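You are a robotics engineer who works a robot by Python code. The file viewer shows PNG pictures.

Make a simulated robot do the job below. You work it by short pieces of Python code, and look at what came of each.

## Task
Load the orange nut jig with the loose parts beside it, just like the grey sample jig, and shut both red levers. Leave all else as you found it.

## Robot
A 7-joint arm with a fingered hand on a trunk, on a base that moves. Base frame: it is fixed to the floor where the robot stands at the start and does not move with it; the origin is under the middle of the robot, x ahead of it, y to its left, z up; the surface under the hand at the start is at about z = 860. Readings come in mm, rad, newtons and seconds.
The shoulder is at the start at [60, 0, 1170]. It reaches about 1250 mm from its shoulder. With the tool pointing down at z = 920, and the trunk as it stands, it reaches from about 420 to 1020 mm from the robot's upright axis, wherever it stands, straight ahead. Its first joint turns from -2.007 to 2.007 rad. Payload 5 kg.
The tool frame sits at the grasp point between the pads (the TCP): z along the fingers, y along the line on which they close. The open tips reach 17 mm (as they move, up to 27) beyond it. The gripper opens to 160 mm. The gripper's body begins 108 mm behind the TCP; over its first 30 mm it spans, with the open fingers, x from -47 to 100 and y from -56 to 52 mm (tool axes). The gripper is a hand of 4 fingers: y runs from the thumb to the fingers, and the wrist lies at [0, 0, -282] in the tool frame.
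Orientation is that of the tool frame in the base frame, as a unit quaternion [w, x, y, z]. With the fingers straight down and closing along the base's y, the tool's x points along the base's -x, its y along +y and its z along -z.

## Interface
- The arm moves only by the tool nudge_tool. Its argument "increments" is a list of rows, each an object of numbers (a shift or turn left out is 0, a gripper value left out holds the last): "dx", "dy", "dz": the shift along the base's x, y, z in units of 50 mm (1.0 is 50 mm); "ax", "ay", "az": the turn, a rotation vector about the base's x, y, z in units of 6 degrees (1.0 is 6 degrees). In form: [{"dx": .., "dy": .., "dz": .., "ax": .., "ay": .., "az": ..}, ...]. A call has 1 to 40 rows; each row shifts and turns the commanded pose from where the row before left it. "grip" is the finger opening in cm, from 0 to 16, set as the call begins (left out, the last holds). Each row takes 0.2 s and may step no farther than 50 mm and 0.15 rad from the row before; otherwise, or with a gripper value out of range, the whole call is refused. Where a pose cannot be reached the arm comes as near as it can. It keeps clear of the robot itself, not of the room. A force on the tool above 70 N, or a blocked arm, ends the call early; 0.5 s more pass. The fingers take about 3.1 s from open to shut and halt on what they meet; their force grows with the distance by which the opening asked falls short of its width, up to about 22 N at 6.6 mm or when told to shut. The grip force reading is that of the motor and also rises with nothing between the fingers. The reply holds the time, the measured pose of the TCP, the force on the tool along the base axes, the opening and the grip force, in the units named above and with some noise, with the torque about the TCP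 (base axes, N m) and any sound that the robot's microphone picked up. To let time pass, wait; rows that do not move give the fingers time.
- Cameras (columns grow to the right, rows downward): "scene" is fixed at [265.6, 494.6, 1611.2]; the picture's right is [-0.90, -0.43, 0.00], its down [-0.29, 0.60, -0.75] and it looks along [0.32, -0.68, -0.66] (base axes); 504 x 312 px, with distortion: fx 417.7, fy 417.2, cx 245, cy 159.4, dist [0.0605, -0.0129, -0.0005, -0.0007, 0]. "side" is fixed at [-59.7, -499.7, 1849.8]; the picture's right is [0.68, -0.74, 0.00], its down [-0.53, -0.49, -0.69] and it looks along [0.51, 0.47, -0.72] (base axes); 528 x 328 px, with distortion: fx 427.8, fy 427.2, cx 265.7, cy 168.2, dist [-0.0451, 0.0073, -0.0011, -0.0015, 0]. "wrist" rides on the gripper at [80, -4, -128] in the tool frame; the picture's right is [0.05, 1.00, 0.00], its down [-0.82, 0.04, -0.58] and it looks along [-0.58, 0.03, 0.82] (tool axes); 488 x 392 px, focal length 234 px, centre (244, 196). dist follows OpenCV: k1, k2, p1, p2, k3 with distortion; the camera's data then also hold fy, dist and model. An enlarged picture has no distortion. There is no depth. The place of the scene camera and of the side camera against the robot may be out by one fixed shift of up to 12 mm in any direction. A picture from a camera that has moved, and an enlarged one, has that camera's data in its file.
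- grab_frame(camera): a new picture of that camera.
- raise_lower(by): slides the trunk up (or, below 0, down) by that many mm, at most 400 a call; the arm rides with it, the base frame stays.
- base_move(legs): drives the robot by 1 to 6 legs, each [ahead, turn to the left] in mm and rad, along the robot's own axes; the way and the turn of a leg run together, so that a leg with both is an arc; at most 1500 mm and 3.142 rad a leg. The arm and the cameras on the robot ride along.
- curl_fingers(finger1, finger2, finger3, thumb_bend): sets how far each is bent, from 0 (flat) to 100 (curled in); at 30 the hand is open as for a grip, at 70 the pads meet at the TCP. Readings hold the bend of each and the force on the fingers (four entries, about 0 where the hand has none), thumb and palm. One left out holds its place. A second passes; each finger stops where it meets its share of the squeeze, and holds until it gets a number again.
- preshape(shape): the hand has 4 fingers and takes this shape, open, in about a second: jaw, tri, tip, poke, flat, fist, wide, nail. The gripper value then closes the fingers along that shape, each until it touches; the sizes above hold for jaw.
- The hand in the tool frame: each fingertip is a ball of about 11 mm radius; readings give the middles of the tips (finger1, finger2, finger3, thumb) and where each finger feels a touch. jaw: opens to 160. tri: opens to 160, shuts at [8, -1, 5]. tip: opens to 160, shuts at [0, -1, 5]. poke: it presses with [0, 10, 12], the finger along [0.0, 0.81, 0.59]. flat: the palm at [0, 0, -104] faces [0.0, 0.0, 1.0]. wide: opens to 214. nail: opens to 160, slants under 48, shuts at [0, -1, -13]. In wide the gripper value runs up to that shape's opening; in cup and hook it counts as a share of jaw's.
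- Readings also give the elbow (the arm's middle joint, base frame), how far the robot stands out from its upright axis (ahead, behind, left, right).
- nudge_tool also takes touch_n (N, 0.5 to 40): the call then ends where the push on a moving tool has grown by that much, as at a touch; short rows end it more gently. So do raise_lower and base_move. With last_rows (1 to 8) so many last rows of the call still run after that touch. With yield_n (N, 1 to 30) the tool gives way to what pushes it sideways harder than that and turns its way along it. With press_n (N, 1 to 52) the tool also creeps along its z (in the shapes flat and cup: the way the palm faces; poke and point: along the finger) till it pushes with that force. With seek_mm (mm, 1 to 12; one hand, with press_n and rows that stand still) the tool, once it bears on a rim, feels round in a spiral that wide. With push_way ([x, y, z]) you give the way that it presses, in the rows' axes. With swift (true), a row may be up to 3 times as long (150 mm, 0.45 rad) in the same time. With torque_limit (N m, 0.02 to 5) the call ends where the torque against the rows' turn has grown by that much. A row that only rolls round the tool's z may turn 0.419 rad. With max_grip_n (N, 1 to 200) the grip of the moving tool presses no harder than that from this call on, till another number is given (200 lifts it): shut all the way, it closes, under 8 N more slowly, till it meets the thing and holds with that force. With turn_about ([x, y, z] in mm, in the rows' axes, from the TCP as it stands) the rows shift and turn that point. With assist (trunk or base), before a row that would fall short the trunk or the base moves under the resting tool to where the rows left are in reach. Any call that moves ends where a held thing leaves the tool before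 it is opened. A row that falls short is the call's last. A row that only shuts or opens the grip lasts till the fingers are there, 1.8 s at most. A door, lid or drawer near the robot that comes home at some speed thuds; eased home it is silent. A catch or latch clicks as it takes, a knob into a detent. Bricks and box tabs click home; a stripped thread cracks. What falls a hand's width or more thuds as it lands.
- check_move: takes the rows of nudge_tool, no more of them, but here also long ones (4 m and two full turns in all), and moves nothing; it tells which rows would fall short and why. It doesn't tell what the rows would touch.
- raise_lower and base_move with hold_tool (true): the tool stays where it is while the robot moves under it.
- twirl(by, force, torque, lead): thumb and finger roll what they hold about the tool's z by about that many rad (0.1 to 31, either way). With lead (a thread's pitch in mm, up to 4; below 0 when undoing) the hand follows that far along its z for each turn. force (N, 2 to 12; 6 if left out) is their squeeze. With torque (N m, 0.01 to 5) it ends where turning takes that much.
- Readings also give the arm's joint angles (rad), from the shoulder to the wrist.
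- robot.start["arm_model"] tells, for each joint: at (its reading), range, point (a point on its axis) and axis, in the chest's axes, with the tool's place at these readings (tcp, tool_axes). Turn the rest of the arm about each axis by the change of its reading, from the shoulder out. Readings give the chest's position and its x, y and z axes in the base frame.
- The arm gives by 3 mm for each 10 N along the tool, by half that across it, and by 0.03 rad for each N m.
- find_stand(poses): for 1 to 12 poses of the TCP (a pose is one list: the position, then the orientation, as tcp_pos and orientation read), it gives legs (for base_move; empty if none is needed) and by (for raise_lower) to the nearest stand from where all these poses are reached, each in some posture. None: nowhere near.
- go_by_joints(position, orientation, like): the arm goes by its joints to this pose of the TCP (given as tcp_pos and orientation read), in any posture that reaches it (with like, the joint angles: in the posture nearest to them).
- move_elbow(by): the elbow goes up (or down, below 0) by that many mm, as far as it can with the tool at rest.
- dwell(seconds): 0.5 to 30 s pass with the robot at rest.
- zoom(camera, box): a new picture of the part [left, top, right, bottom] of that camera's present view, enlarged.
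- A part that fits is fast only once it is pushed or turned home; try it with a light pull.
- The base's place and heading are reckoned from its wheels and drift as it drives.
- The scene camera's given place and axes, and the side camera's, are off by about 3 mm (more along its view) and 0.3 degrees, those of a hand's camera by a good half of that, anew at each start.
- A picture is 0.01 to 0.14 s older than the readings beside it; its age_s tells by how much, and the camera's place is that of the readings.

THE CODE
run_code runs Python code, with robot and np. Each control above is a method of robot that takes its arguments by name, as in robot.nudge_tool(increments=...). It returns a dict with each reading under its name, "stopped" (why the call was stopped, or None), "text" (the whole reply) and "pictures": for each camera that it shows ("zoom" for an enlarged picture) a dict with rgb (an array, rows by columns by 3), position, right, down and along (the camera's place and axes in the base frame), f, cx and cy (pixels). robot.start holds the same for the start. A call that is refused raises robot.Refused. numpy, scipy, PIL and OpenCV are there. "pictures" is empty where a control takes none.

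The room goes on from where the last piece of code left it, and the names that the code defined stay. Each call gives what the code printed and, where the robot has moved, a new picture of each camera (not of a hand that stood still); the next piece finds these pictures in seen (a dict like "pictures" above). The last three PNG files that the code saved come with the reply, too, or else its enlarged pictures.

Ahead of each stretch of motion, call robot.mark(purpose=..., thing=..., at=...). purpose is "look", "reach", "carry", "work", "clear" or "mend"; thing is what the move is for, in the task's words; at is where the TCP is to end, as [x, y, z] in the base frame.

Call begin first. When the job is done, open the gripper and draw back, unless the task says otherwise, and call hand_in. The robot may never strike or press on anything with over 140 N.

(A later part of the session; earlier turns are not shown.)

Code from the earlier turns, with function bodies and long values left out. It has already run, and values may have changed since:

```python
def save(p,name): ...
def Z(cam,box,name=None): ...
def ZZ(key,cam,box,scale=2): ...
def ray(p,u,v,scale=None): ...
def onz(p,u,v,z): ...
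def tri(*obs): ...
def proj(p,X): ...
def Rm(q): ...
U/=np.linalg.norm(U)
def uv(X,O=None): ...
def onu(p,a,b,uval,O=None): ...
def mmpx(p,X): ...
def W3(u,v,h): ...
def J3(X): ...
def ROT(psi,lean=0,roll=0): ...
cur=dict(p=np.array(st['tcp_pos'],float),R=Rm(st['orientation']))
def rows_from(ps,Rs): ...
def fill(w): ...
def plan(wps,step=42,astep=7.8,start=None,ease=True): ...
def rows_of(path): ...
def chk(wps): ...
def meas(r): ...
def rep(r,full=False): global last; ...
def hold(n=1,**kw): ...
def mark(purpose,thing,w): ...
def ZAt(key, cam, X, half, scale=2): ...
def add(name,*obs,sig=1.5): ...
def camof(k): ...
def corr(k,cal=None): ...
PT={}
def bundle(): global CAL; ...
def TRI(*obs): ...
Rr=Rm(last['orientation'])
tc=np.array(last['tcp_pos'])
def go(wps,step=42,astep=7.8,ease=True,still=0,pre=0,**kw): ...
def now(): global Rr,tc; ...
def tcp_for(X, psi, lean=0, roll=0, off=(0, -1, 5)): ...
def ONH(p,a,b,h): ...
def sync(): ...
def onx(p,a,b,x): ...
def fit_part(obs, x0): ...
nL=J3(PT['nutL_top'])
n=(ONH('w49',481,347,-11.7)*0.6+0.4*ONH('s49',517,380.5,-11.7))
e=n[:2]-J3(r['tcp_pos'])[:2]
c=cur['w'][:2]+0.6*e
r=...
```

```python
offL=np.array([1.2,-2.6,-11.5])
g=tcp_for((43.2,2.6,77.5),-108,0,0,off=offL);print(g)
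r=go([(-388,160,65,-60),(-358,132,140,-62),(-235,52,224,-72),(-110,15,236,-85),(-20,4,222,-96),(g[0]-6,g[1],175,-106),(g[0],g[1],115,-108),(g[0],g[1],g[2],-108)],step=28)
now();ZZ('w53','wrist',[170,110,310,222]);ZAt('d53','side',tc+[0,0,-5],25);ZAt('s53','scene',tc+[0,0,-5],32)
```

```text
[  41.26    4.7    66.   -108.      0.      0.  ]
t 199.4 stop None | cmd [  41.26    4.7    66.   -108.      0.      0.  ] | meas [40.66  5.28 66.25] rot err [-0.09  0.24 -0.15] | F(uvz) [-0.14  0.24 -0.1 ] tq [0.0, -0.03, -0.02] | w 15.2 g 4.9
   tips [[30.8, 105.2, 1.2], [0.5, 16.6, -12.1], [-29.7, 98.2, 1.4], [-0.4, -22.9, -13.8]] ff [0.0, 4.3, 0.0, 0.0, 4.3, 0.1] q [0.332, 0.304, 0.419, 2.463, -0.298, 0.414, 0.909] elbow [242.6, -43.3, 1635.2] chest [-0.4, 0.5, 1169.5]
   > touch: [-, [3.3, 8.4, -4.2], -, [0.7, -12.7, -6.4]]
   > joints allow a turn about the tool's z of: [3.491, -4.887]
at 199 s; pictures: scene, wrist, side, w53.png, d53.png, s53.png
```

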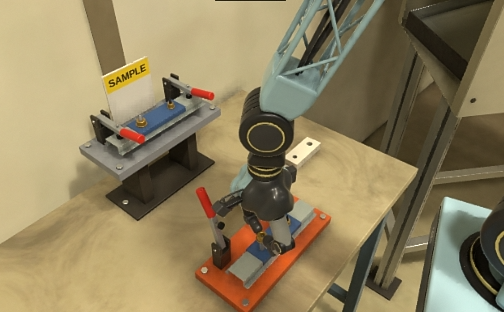

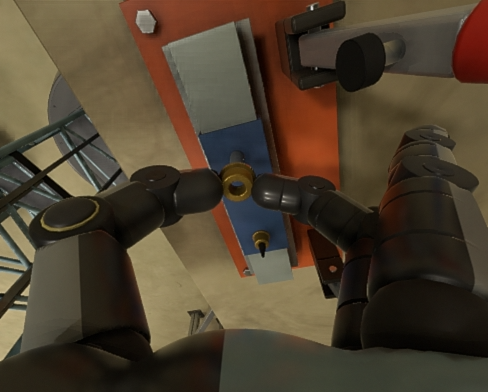

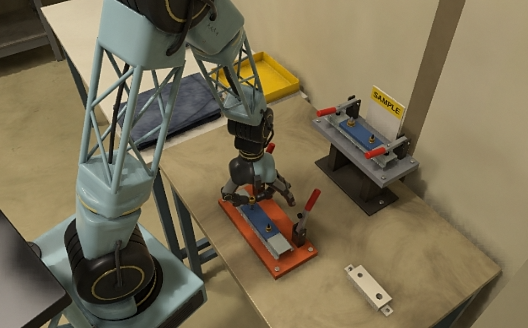

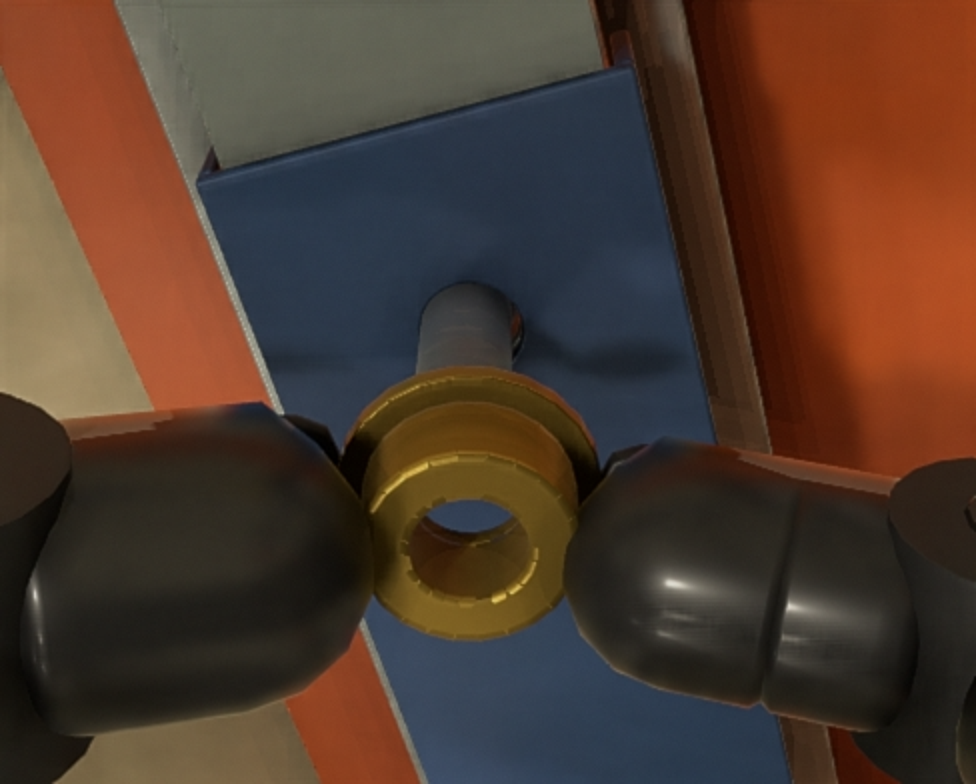

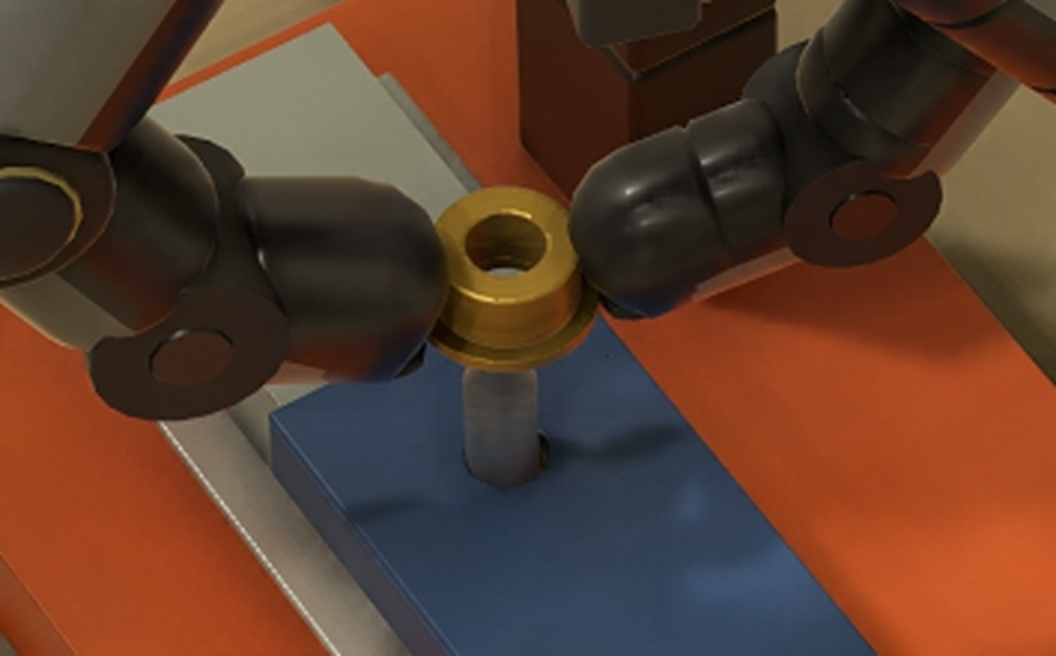

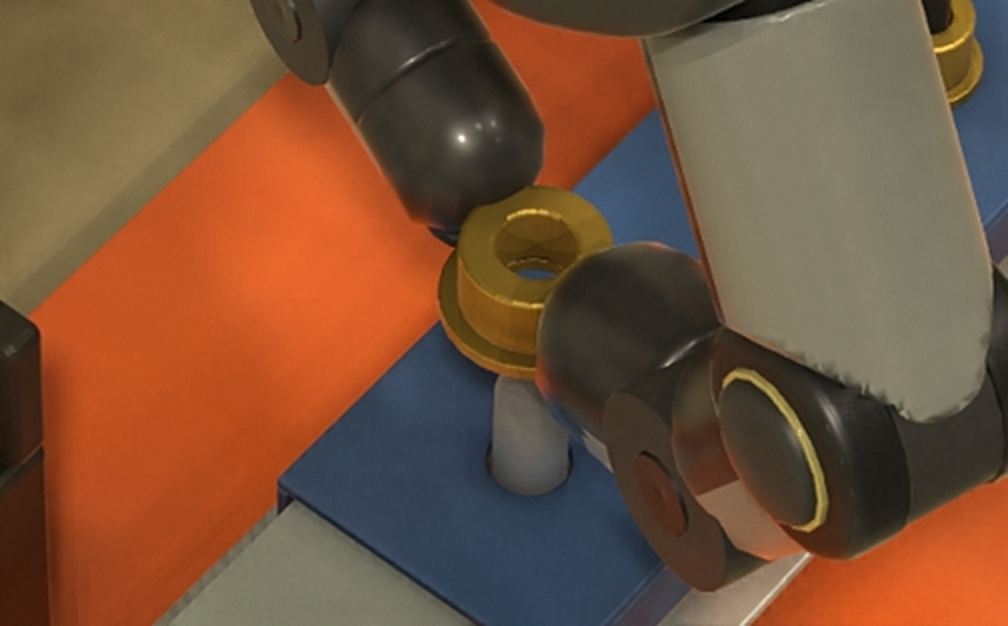

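```python
a=TRI(('d53',506,244),('s53',536,246))[0];b=TRI(('d53',502,457),('s53',530,463))[0];print(a,b,TRI(('w53',470,550),('d53',506,244),('s53',536,246)))
d=b[:2]-a[:2];tgt=J3(tc)[:2]+d;print(d,tgt)
c=cur['w'][:2]+d*0.9
r=go([(c[0],c[1],61,-108)],step=2.5,ease=False)
e=tgt-J3(r['tcp_pos'])[:2];print('left',e)
if np.abs(e).max()<2.2:
    c=cur['w'][:2]+0.6*e
    r=go([(c[0],c[1],58,-108),(c[0],c[1],33,-108)],step=2,ease=False,touch_n=2.5)
now();ZZ('w54','wrist',[170,110,310,222]);ZAt('d54','side',tc+[0,0,0],25);ZAt('s54','scene',tc+[0,0,0],32)
```

```text
[42.53  4.05 78.24] [43.09  2.9  35.43] (array([43.12,  4.15, 77.55]), [0.98, 0.19, 0.88])
[ 0.56 -1.16] [41.23  4.12]
t 200.3 stop None | cmd [  41.76    3.66   61.   -108.      0.      0.  ] | meas [41.83  4.57 59.85] rot err [-0.01  0.32 -0.15] | F(uvz) [-0.85  0.32  0.1 ] tq [-0.02, -0.01, 0.0] | w 15.2 g 4.9
   tips [[30.8, 105.2, 1.2], [0.5, 16.6, -12.1], [-29.7, 98.2, 1.4], [-0.4, -22.9, -13.8]] ff [0.0, 4.3, 0.0, 0.0, 4.3, 0.1] q [0.316, 0.316, 0.407, 2.466, -0.314, 0.398, 0.925] elbow [249.5, -44.7, 1633.0] chest [-0.3, 0.4, 1169.5]
   > touch: [-, [2.9, 9.3, -3.9], -, [0.9, -12.4, -7.3]]
   > joints allow a turn about the tool's z of: [3.491, -4.887]
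left [-0.6  -0.45]
t 204.0 stop stopped in row 15: the force on the tool changed by as much as was asked; the commanded pose now lies on the row's line, as far along as the tool got | cmd [  41.4     3.39   34.36 -108.      0.      0.  ] | meas [41.75  3.04 34.35] rot err [-0.01  0.32 -0.15] | F(uvz) [ 0.14 -0.24  1.4 ] tq [0.02, 0.02, 0.04] | w 15.3 g 4.7
   tips [[30.8, 105.2, 1.2], [0.5, 16.6, -12.1], [-29.7, 98.2, 1.4], [-0.4, -22.9, -13.8]] ff [0.0, 4.8, 0.1, 0.0, 5.4, 0.0] q [0.257, 0.374, 0.34, 2.473, -0.372, 0.333, 0.979] elbow [277.9, -40.3, 1619.1] chest [-0.2, 0.4, 1169.5]
   > touch: [-, [2.1, 9.0, -3.5], -, [-0.2, -14.2, -6.3]]
   > joints allow a turn about the tool's z of: [3.491, -4.887]
   > stopped in row 15: the force on the tool changed by as much as was asked; the commanded pose now lies on the row's line, as far along as the tool got
at 204 s; pictures: scene, wrist, side, w54.png, d54.png, s54.png
```

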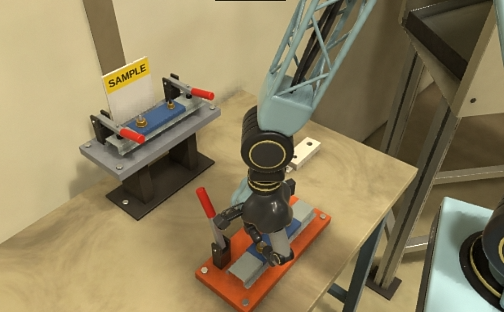

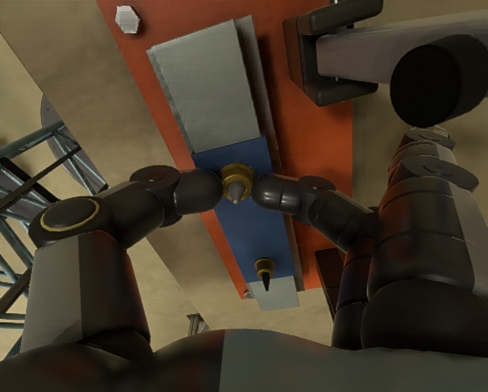

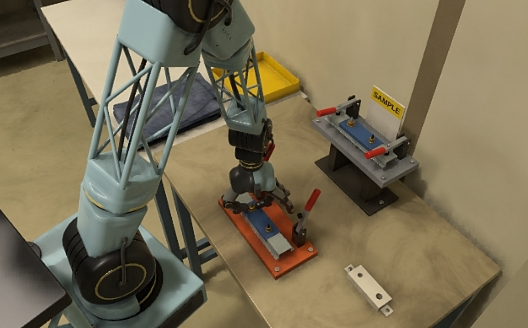

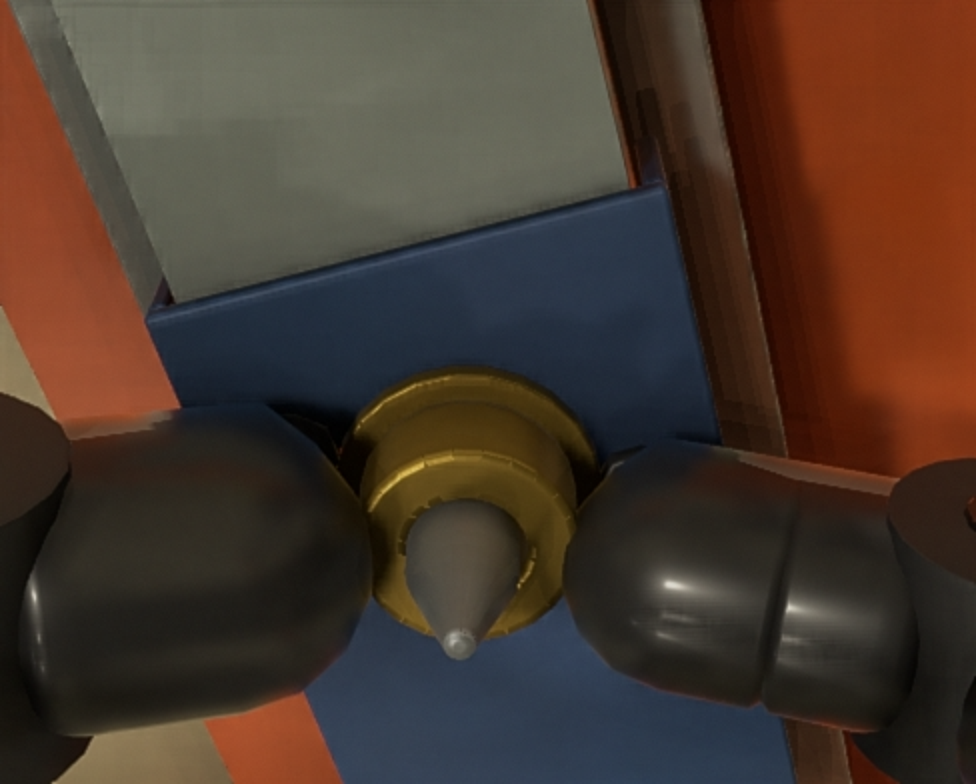

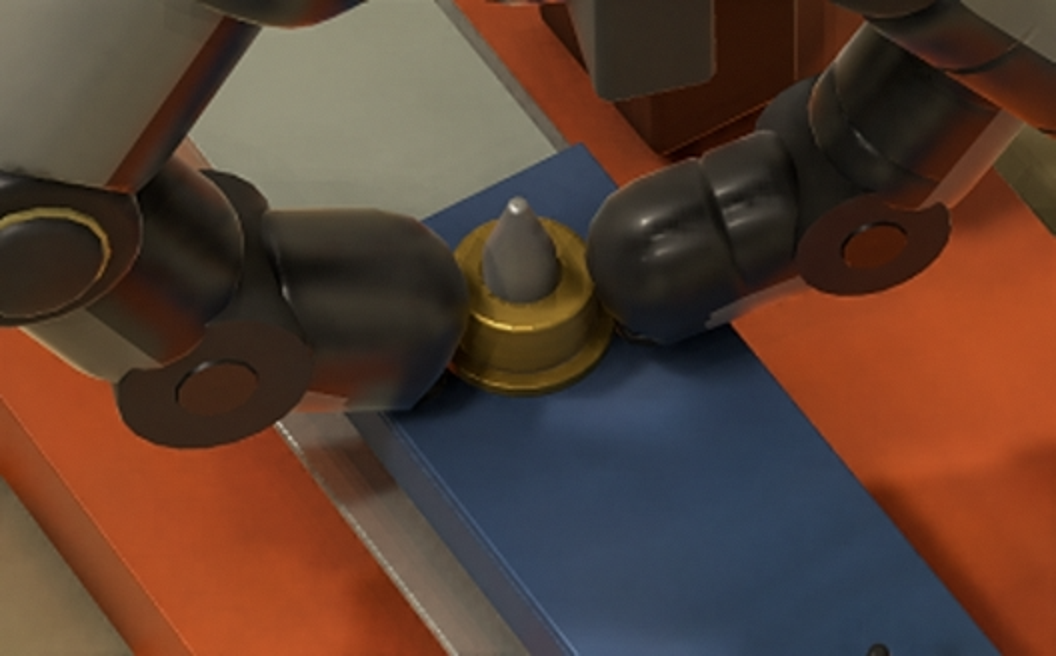

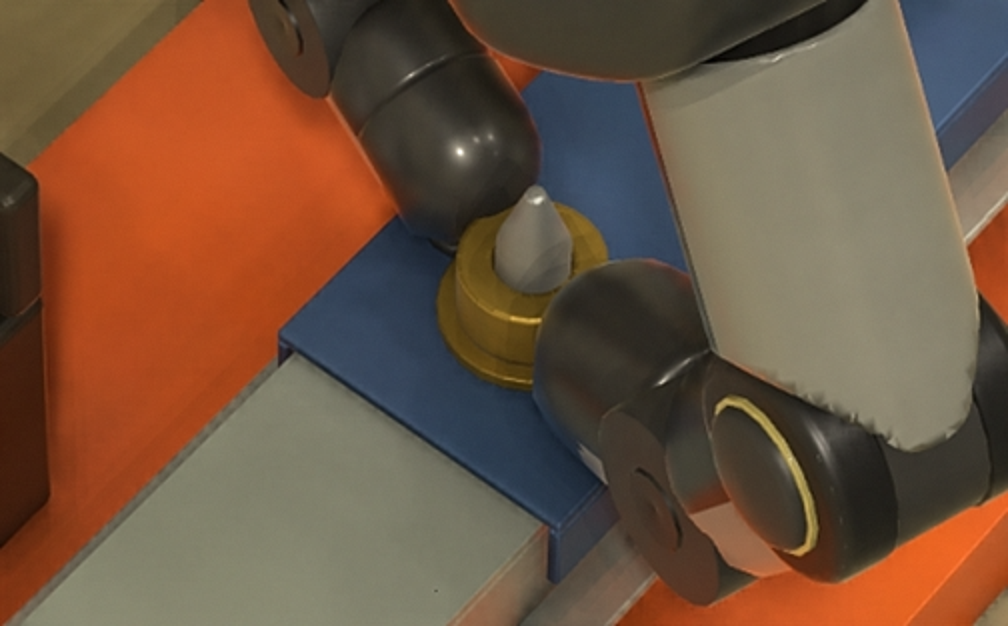

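```python
def ONU(p,a,b,u):
    o,d=ray(corr(p),a,b);t=(u-J3(o)[0])/(d@U);return J3(o+t*d)
print('L top',TRI(('s_jig',195,46),('d_jig2',454,55)),'R top',TRI(('s_rail',560,273),('d_jig2',712,318)))
print('L piv: left face',[ONU('s14',101,291,u) for u in (112,114)],' right face',[ONU('d_jig2',395,290,u) for u in (85,83)])
print('R piv: left face',[ONU('s_jig',556,65,u) for u in (-84,-82)],' right face',[ONU('d16',981,469,u) for u in (-110,-112)])
print('R red start',TRI(('s_rail',615,428),('d_jig2',655,420)))
sc=(J3(PT['S_tipS'])+J3(PT['S_tipB']))/2;print('sample centre',sc)
sh=np.array([1.3,2.5,61])-sc
for k in ('S_lev1end','S_lev2end','S_screw2','S_blue_c','S_nutS','S_nutB','S_rail_c'): print(k,J3(PT[k])+sh)
print('sample pivot',ONU('d_smp',827,362,sc[0]-113)+sh,ONU('s_smp',485,105,sc[0]-83.5)+sh)
PV,PH=62.7,51
def arc(u,th,R=115,off=3,lean=-10):
    t=np.radians(th)
    X=(u,PV-R*np.cos(t)+off*np.sin(t),PH+R*np.sin(t)+off*np.cos(t))
    return tcp_for(X,0,lean,0,off=(0,-1.5,5))
wl=[(42,3,135,-108),(45,10,215,-100),(80,70,238,-50,-5),(98.5,112,228,0,-10)]+[arc(98.5,t) for t in (108,90,70,50,30,15,4)]
print(chk(wl))
wr=[(98.5,-50,130,0,-10),(0,20,230,0,-10),(-96,112,228,0,-10)]+[arc(-96,t) for t in (108,90,70,50,30,15,4)]
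print(chk(wl+wr))
```

```text
L top (array([ 98.78, 105.34, 180.67]), [0.26, 0.26]) R top (array([-96.9 , 105.76, 180.76]), [0.04, 0.04])
L piv: left face [array([112.  ,  65.25,  47.53]), array([114.  ,  63.13,  51.51])]  right face [array([85.  , 62.23, 53.25]), array([83.  , 60.96, 55.93])]
R piv: left face [array([-84.  ,  63.5 ,  51.16]), array([-82.  ,  62.17,  53.67])]  right face [array([-110.  ,   64.71,   47.58]), array([-112.  ,   62.92,   51.37])]
R red start (array([-96.5 ,  80.41, 128.46]), [0.02, 0.02])
sample centre [  0.57 332.72 210.95]
S_lev1end [ 99.33 -71.31  68.33]
S_lev2end [-96.83 -71.08  67.67]
S_screw2 [-96.51   2.65  67.06]
S_blue_c [-63.56 -19.71  34.96]
S_nutS [43.45  2.21 47.69]
S_nutB [-40.72   2.49  46.18]
S_rail_c [-117.7   -17.79   31.13]
sample pivot [-111.7    64.25   52.77] [-82.2   64.09  53.77]
every row is in reach
fingertips at the last pose, as now bent (base frame): [[416.0, 202.0, 953.0], [425.0, 108.0, 961.0], [472.0, 181.0, 942.0], [416.0, 70.0, 963.0]]
every row is in reach
fingertips at the last pose, as now bent (base frame): [[369.0, 13.0, 953.0], [378.0, -81.0, 961.0], [424.0, -7.0, 942.0], [368.0, -119.0, 963.0]]
at 204 s; pictures: scene, wrist, side
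```

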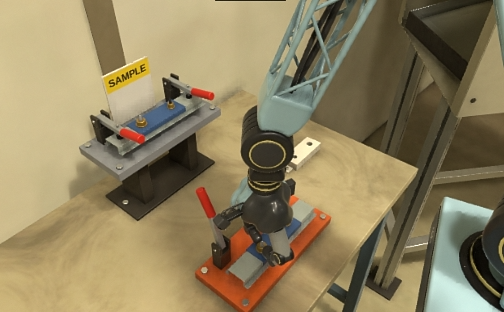

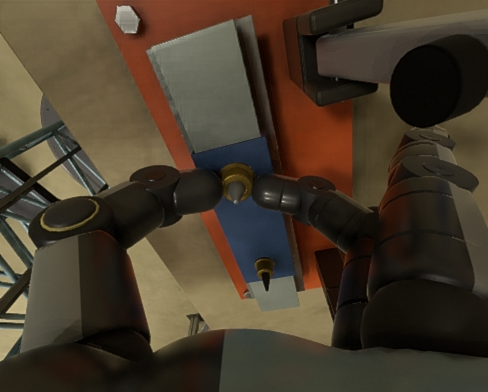

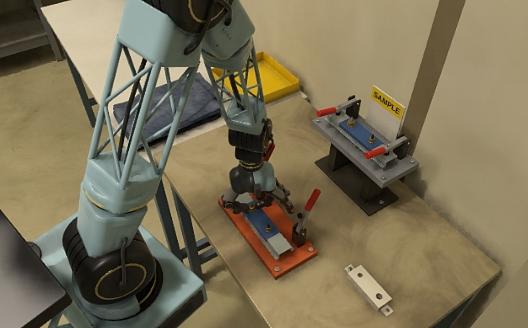

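```python
PV,PH=62.3,53
def arc(u,phi,off=2.5,lean=-10):
    t=np.radians(phi);a,b=114.2-off*0.26,9.9+off
    X=(u,PV-a*np.cos(t)+b*np.sin(t),PH+a*np.sin(t)+b*np.cos(t))
    return tcp_for(X,0,lean,0,off=(0,-1.5,5))
mark('clear','large nut',(42,3,130))
r=go([(41.5,3.4,60,-108),(42,3,135,-107)],pre=5,step=28,grip=3.8,max_grip_n=20)
now();ZZ('w55','wrist',[150,40,330,230])
g=arc(99,102.3);print(g)
mark('reach','left red lever',g)
r=robot.preshape(shape='tip');rep(r)
r=go([(45,10,212,-98),(72,60,240,-52,-5),(99,g[1]+16,228,-3,-10),(99,g[1]+12,192,0,-10),g],grip=4.5,step=30)
now();ZZ('w56','wrist',[130,70,350,246]);ZAt('d56','side',tc+[0,0,-30],50);ZAt('s56','scene',tc+[0,0,-30],80)
```

```text
t 207.7 stop None | cmd [  42.    3.  135. -107.    0.    0.] | meas [ 42.11   2.85 134.75] rot err [ 0.24  0.25 -0.13] | F(uvz) [-0.17 -0.27 -0.4 ] tq [-0.03, 0.02, -0.01] | w 38.0 g 0.0
   tips [[29.5, 124.3, -15.2], [-0.6, 30.0, -10.6], [-30.2, 125.0, -14.7], [0.0, -30.4, -14.3]] ff [0.1, 0.0, 0.0, 0.0, 0.1, 0.1] q [0.412, 0.147, 0.494, 2.428, -0.115, 0.588, 0.723] elbow [168.9, -26.1, 1658.1] chest [-0.2, 0.6, 1169.5]
   > joints allow a turn about the tool's z of: [2.443, -4.887]
[100.5   99.47 166.23   0.   -10.     0.  ]
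t 208.6 stop None | cmd [  42.    3.  135. -107.    0.    0.] | meas [ 41.8    2.82 135.05] rot err [ 0.24  0.25 -0.13] | F(uvz) [ 0.24 -0.27  0.4 ] tq [0.06, -0.04, -0.01] | w 157.9 g 0.1
   tips [[29.5, 124.3, -15.2], [-0.3, 86.3, 6.7], [-30.2, 125.0, -14.7], [0.1, -90.5, 5.1]] ff [0.0, 0.1, 0.0, 0.0, 0.1, 0.0] q [0.412, 0.147, 0.494, 2.426, -0.115, 0.59, 0.721] elbow [168.9, -26.1, 1658.1] chest [-0.3, 0.4, 1169.5]
t 212.9 stop None | cmd [100.5   99.47 166.23   0.   -10.     0.  ] | meas [101.58 100.03 166.95] rot err [-0.05 -0.01 -0.44] | F(uvz) [-0.19  0.46  0.9 ] tq [0.0, -0.02, 0.02] | w 45.2 g 0.1
   tips [[30.6, 122.5, -14.3], [-0.2, 33.3, 6.3], [-29.6, 123.0, -13.1], [-0.5, -35.7, 3.6]] ff [0.0, 0.0, 0.0, 0.1, 0.1, 0.1] q [0.445, 0.391, 0.627, 2.046, -0.192, 0.944, -1.026] elbow [270.8, -72.8, 1619.1] chest [-0.3, 0.5, 1169.4]
   > joints allow a turn about the tool's z of: [4.363, -2.967]
at 213 s; pictures: scene, wrist, side, w56.png, d56.png, s56.png
```

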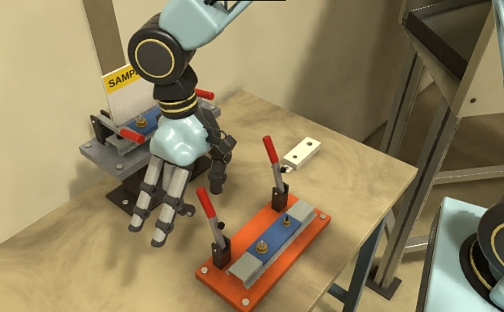

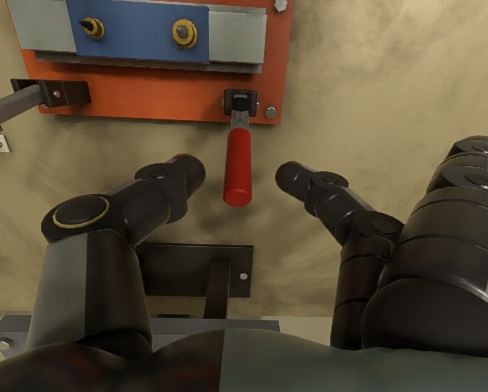

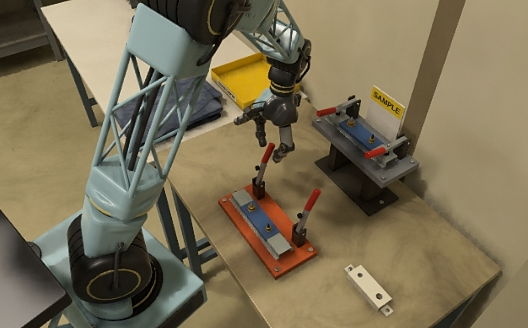

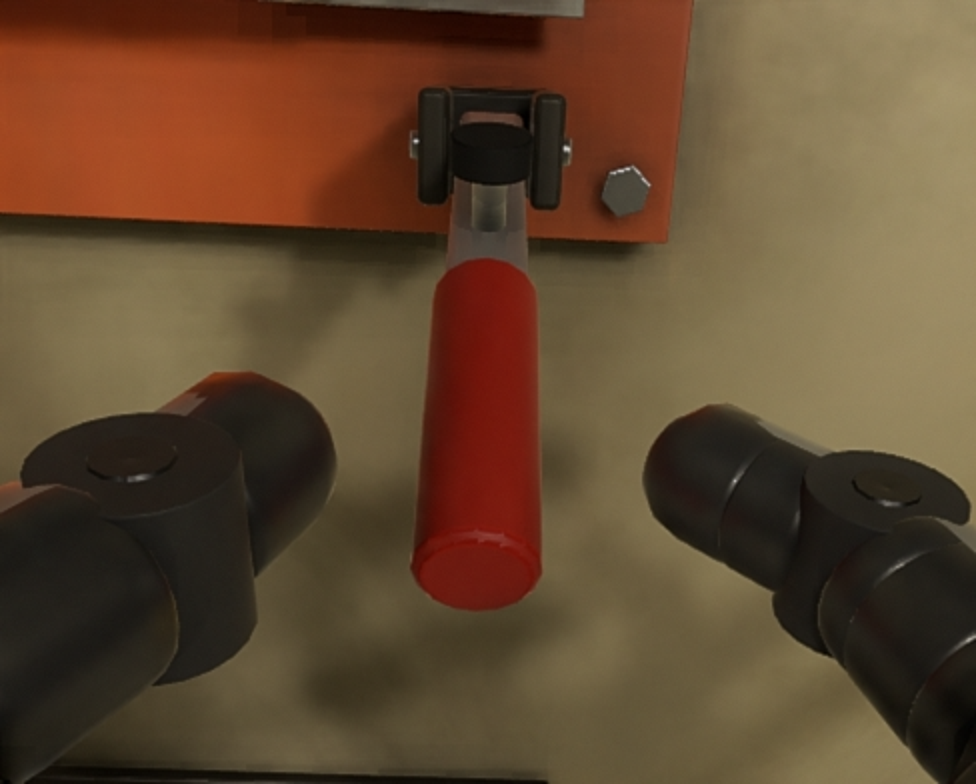

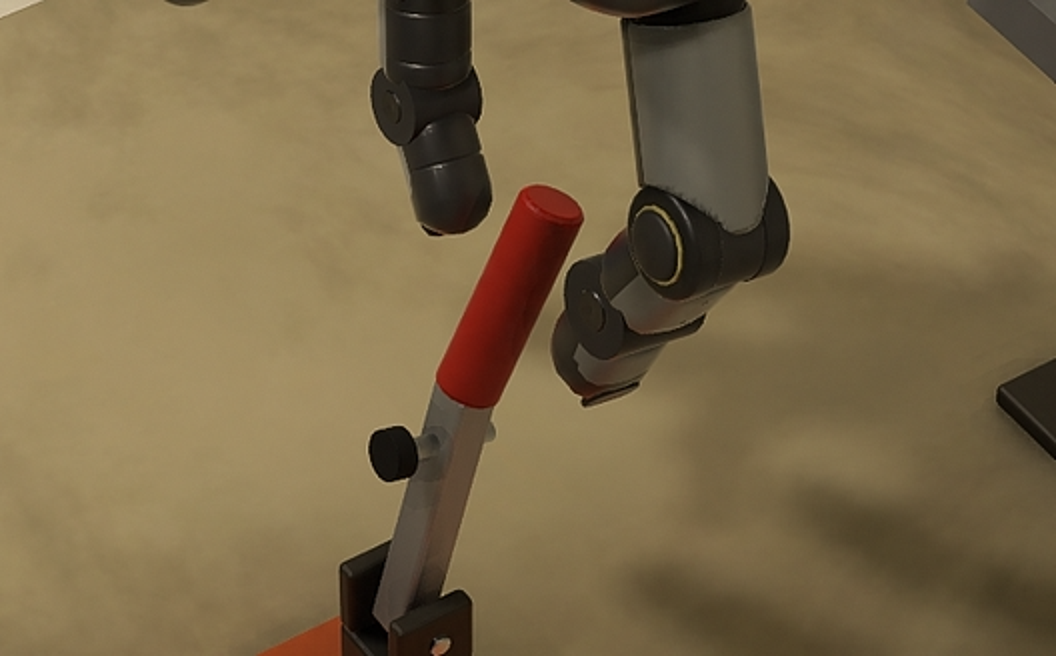

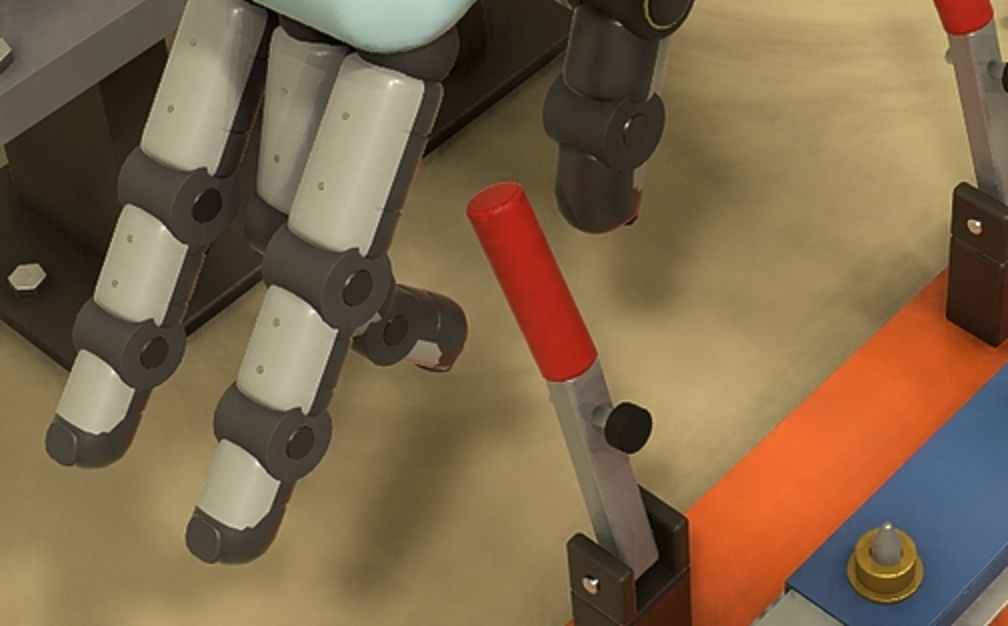

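```python
r=hold(5,grip=0,max_grip_n=20)
if r['finger forces'][4]>5 and r['width']>10:
    mark('work','left red lever',arc(99,0))
    r=go([arc(99,p) for p in np.linspace(97,20,12)],step=10,still=2)
now();ZZ('w57','wrist',[110,60,370,268]);ZAt('d57','side',tc+[30,0,-30],50);ZAt('s57','scene',tc+[30,0,-30],80)
```

```text
t 215.4 stop None | cmd [100.5   99.47 166.23   0.   -10.     0.  ] | meas [101.99  98.79 166.35] rot err [-0.04  0.11 -0.45] | F(uvz) [-1.33  0.03  0.4 ] tq [0.05, 0.02, 0.0] | w 13.9 g 19.8
   tips [[29.3, 107.1, -1.4], [0.1, 15.0, 5.0], [-29.9, 107.8, -0.4], [-0.3, -20.0, 4.4]] ff [0.1, 16.6, 0.1, 0.0, 18.7, 0.1] q [0.445, 0.393, 0.627, 2.047, -0.192, 0.942, -1.026] elbow [270.8, -72.8, 1619.1] chest [-0.1, 0.3, 1169.4]
   > mean force: [-0.19, -0.78, 0.18]
   > touch: [-, [2.3, 8.3, 5.2], -, [2.4, -9.8, 3.4]]
   > joints allow a turn about the tool's z of: [4.363, -2.967]
t 219.3 stop stopped in row 18: the held thing left the tool; the commanded pose is now the measured one | cmd [100.5  -27.63 127.11   0.   -10.     0.  ] | meas [100.84 -27.18 126.75] rot err [-0.05 -0.01 -0.44] | F(uvz) [ 0.36 -0.2  -0.2 ] tq [-0.01, 0.0, -0.02] | w 0.3 g 0.1
   tips [[30.5, 124.2, -13.6], [0.0, 8.8, 6.3], [-29.2, 124.1, -13.7], [0.4, -13.7, 3.5]] ff [0.0, 0.0, 0.0, 0.0, 0.0, 0.1] q [0.459, 0.265, 0.695, 2.354, -0.129, 0.74, -0.983] elbow [219.9, -45.8, 1644.6] chest [-0.1, 0.5, 1169.6]
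   > joints allow a turn about the tool's z of: [4.363, -3.142]
   > stopped in row 18: the held thing left the tool; the commanded pose is now the measured one
at 219 s; pictures: scene, wrist, side, w57.png, d57.png, s57.png
```

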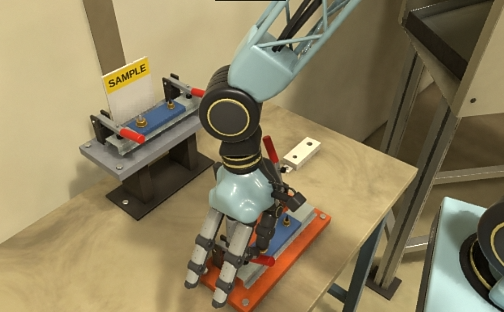

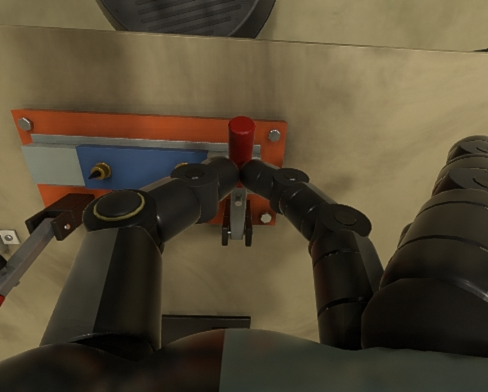

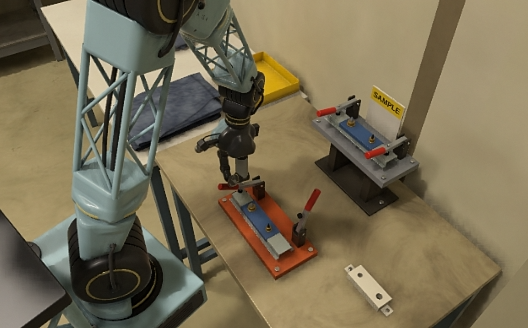

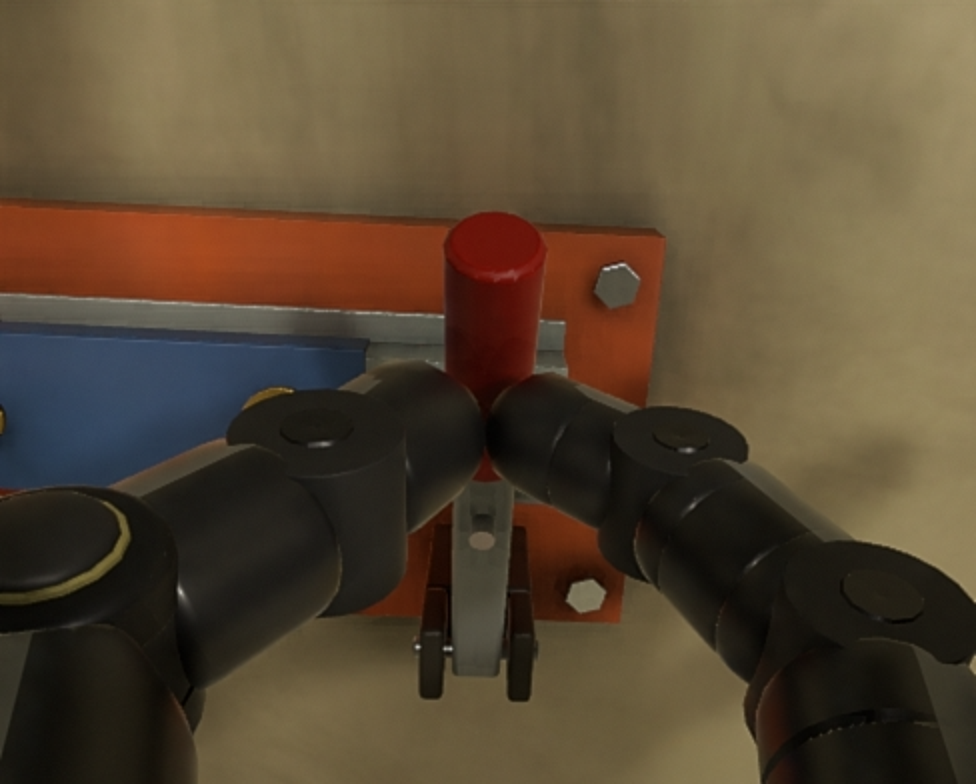

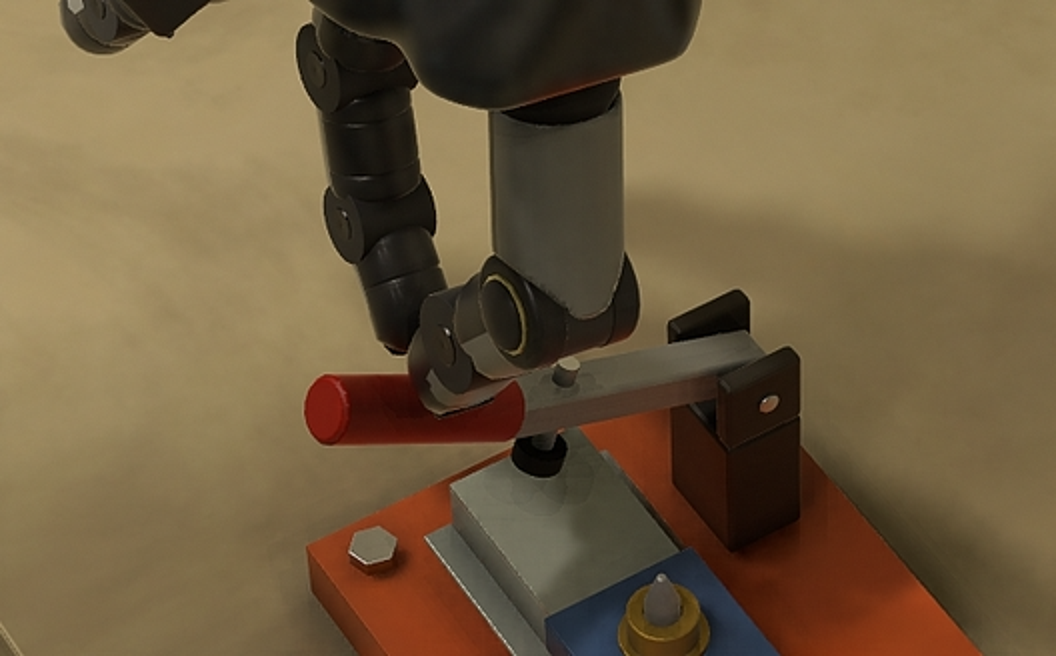

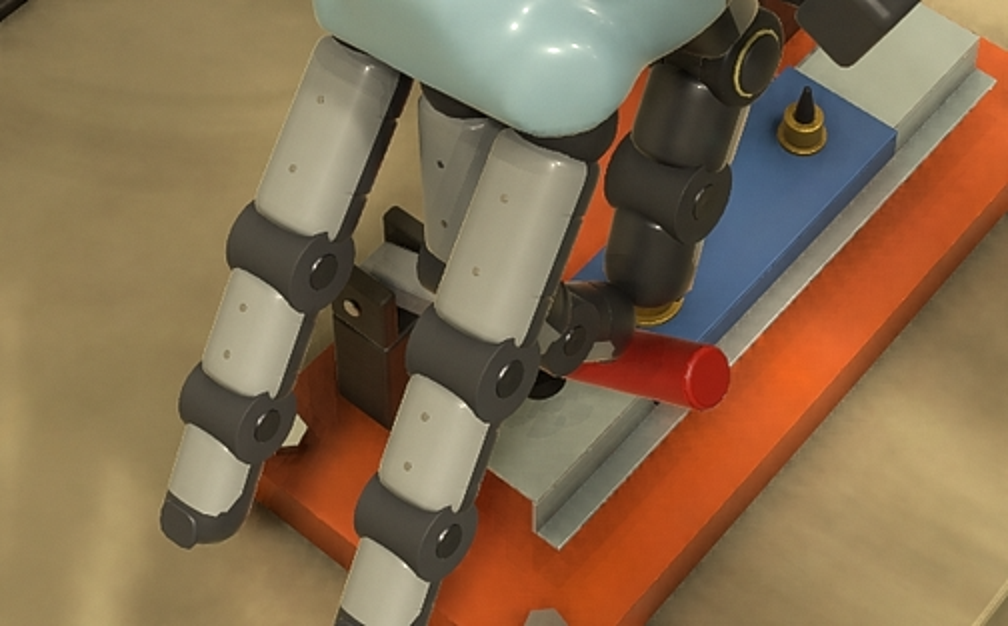

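```python
E,e=TRI(('d57',326,409),('s57',709,377),('w57',495,244));print(E,e)
phi=np.degrees(np.arctan2(E[2]-PH,PV-E[1]))-6.4;print('phi',phi,np.hypot(E[2]-PH,PV-E[1]))
print('rail corners',ONH('d57',451,486,33.7),ONH('s57',533,503,33.7),ONH('s57',977,42,33.7))
sync()
for p in (phi+4,phi,8,0,-3): print(p,arc(99.3,p,off=17.5))
```

```text
[ 98.99 -60.58 112.66] [0.68, 0.7, 1.3]
phi 19.498005018563518 136.5965785086113
rail corners [120.47 -16.48  33.7 ] [122.06 -16.02  33.7 ] [-115.69  -18.22   33.7 ]
sync [100.84 -27.18 126.75  -0.45  -9.95   0.01]
23.498005018563518 [100.8  -26.46 126.77   0.   -10.     0.  ]
19.498005018563518 [100.8  -31.05 120.35   0.   -10.     0.  ]
8 [100.8  -41.6  100.32   0.   -10.     0.  ]
0 [100.8  -46.48  85.32   0.   -10.     0.  ]
-3 [100.8  -47.77  79.55   0.   -10.     0.  ]
at 219 s; pictures: none, as the robot has not moved
```

```python
mark('work','left red lever',arc(99,0,off=17))
r=go([arc(99,p,off=17) for p in (19,14,9,4,0,-3,-6)],step=3,ease=False,touch_n=14)
now();ZZ('w58','wrist',[110,60,370,268]);ZAt('d58','side',tc+[30,0,-30],50);ZAt('s58','scene',tc+[30,0,-30],80)
```

```text
t 223.5 stop stopped in row 18: the force on the tool changed by as much as was asked; the commanded pose now lies on the row's line, as far along as the tool got | cmd [100.5  -45.62  88.55   0.   -10.     0.  ] | meas [100.23 -46.32  88.75] rot err [-0.04  0.16  0.13] | F(uvz) [-0.07  1.77  2.7 ] tq [0.07, 0.0, 0.02] | w 0.3 g 20.3
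   tips [[30.0, 95.1, 4.6], [-0.5, 6.1, 6.3], [-29.7, 95.2, 3.8], [-0.1, -10.7, 2.7]] ff [0.1, 0.1, 0.1, 0.1, 0.1, 0.1] q [0.405, 0.326, 0.658, 2.41, -0.194, 0.635, -0.916] elbow [247.3, -49.6, 1629.9] chest [-0.2, 0.4, 1169.5]
   > joints allow a turn about the tool's z of: [5.236, -3.142]
   > stopped in row 18: the force on the tool changed by as much as was asked; the commanded pose now lies on the row's line, as far along as the tool got
at 223 s; pictures: scene, wrist, side, w58.png, d58.png, s58.png
```

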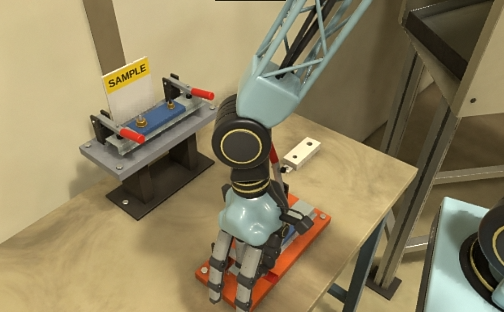

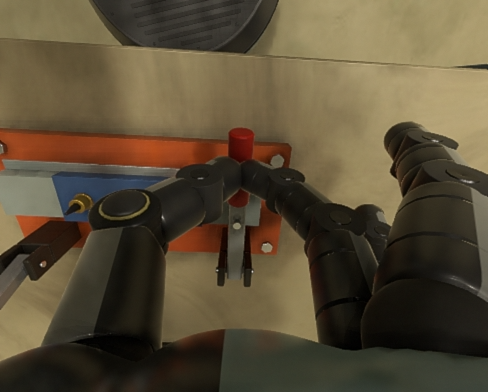

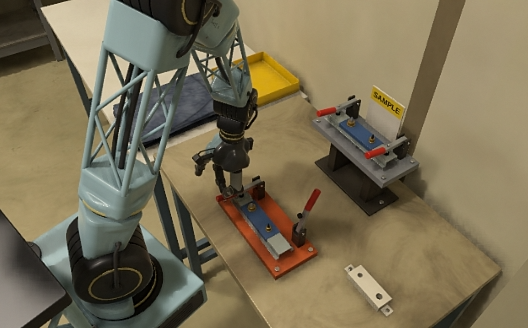

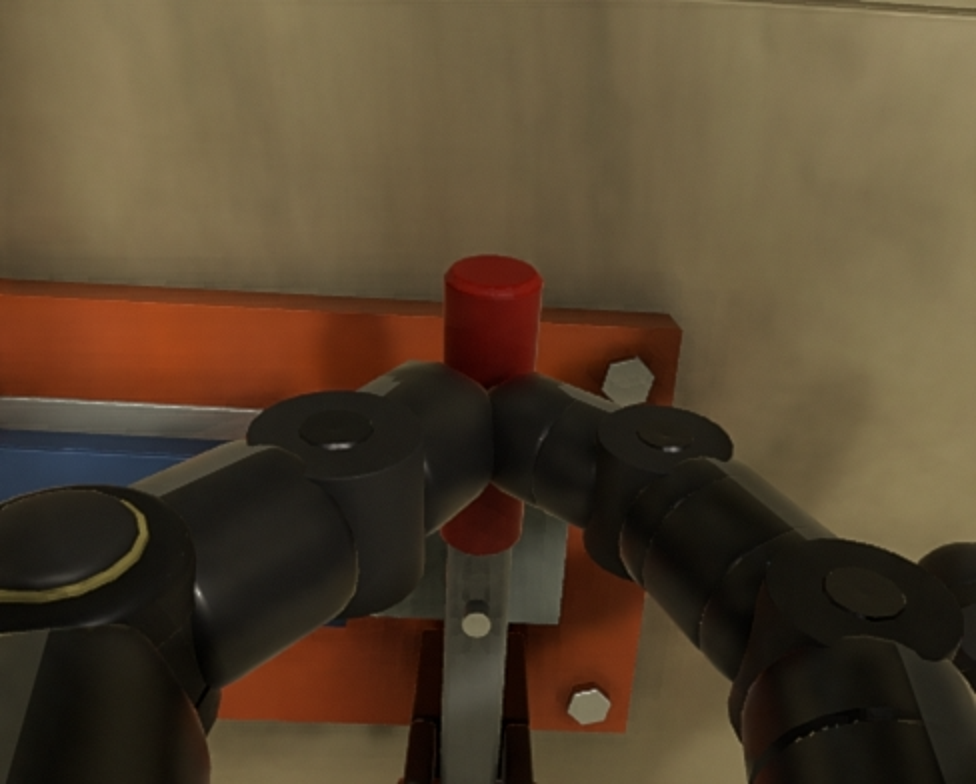

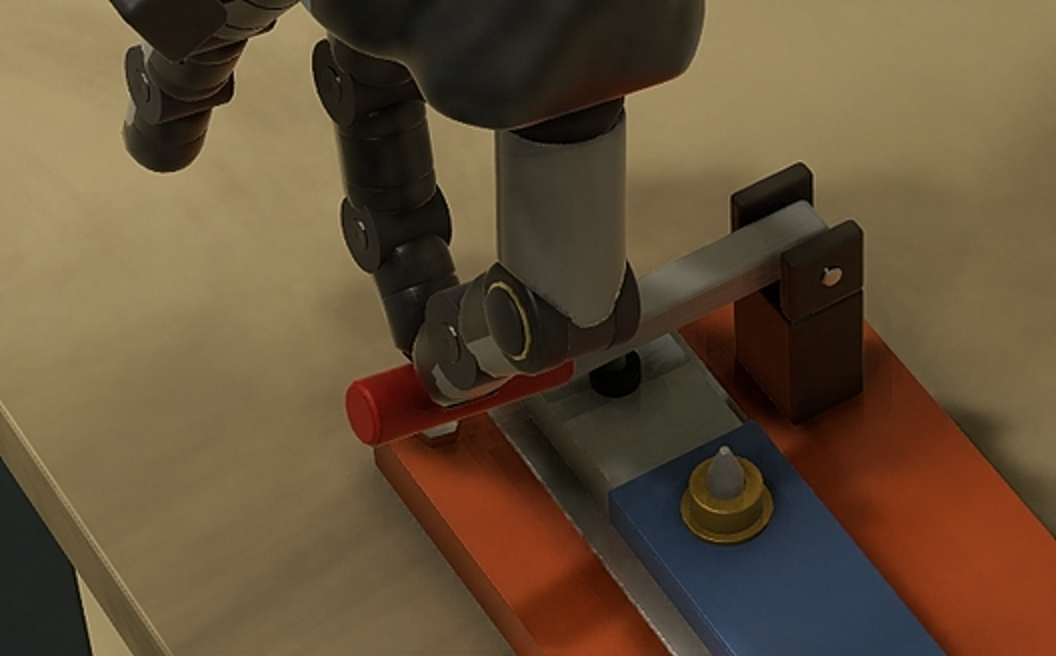

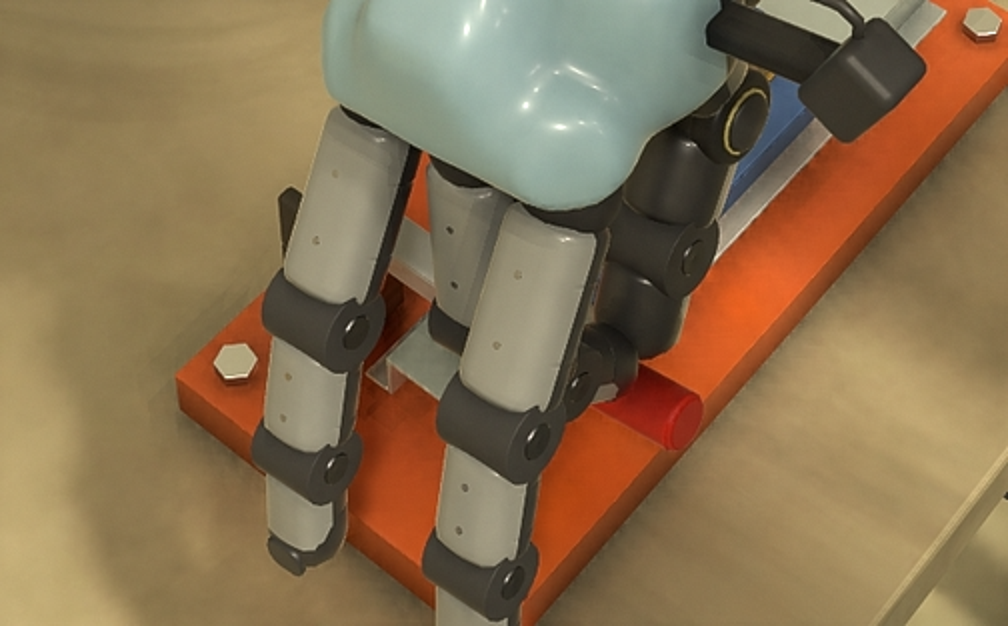

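```python
Xe=W3(99,-10,70)
ZAt('d60','side',Xe,45)
ZAt('s60','scene',Xe,45)
ZZ('w60','wrist',[0,0,488,392],2)
for k in ('d60','s60','w60'):
    print(k,[np.round(proj(corr(k),W3(99,-71,68)),1), np.round(proj(corr(k),W3(99,62.3,53)),1)])
```

```text
d60 [array([300.3, 447. ]), array([785.8, 255.4])]
s60 [array([824.8, 531.5]), array([207.7, 150.3])]
w60 [array([479.9, 269. ]), array([467.4, 539.5])]
at 223 s; pictures: d60.png, s60.png, w60.png
```

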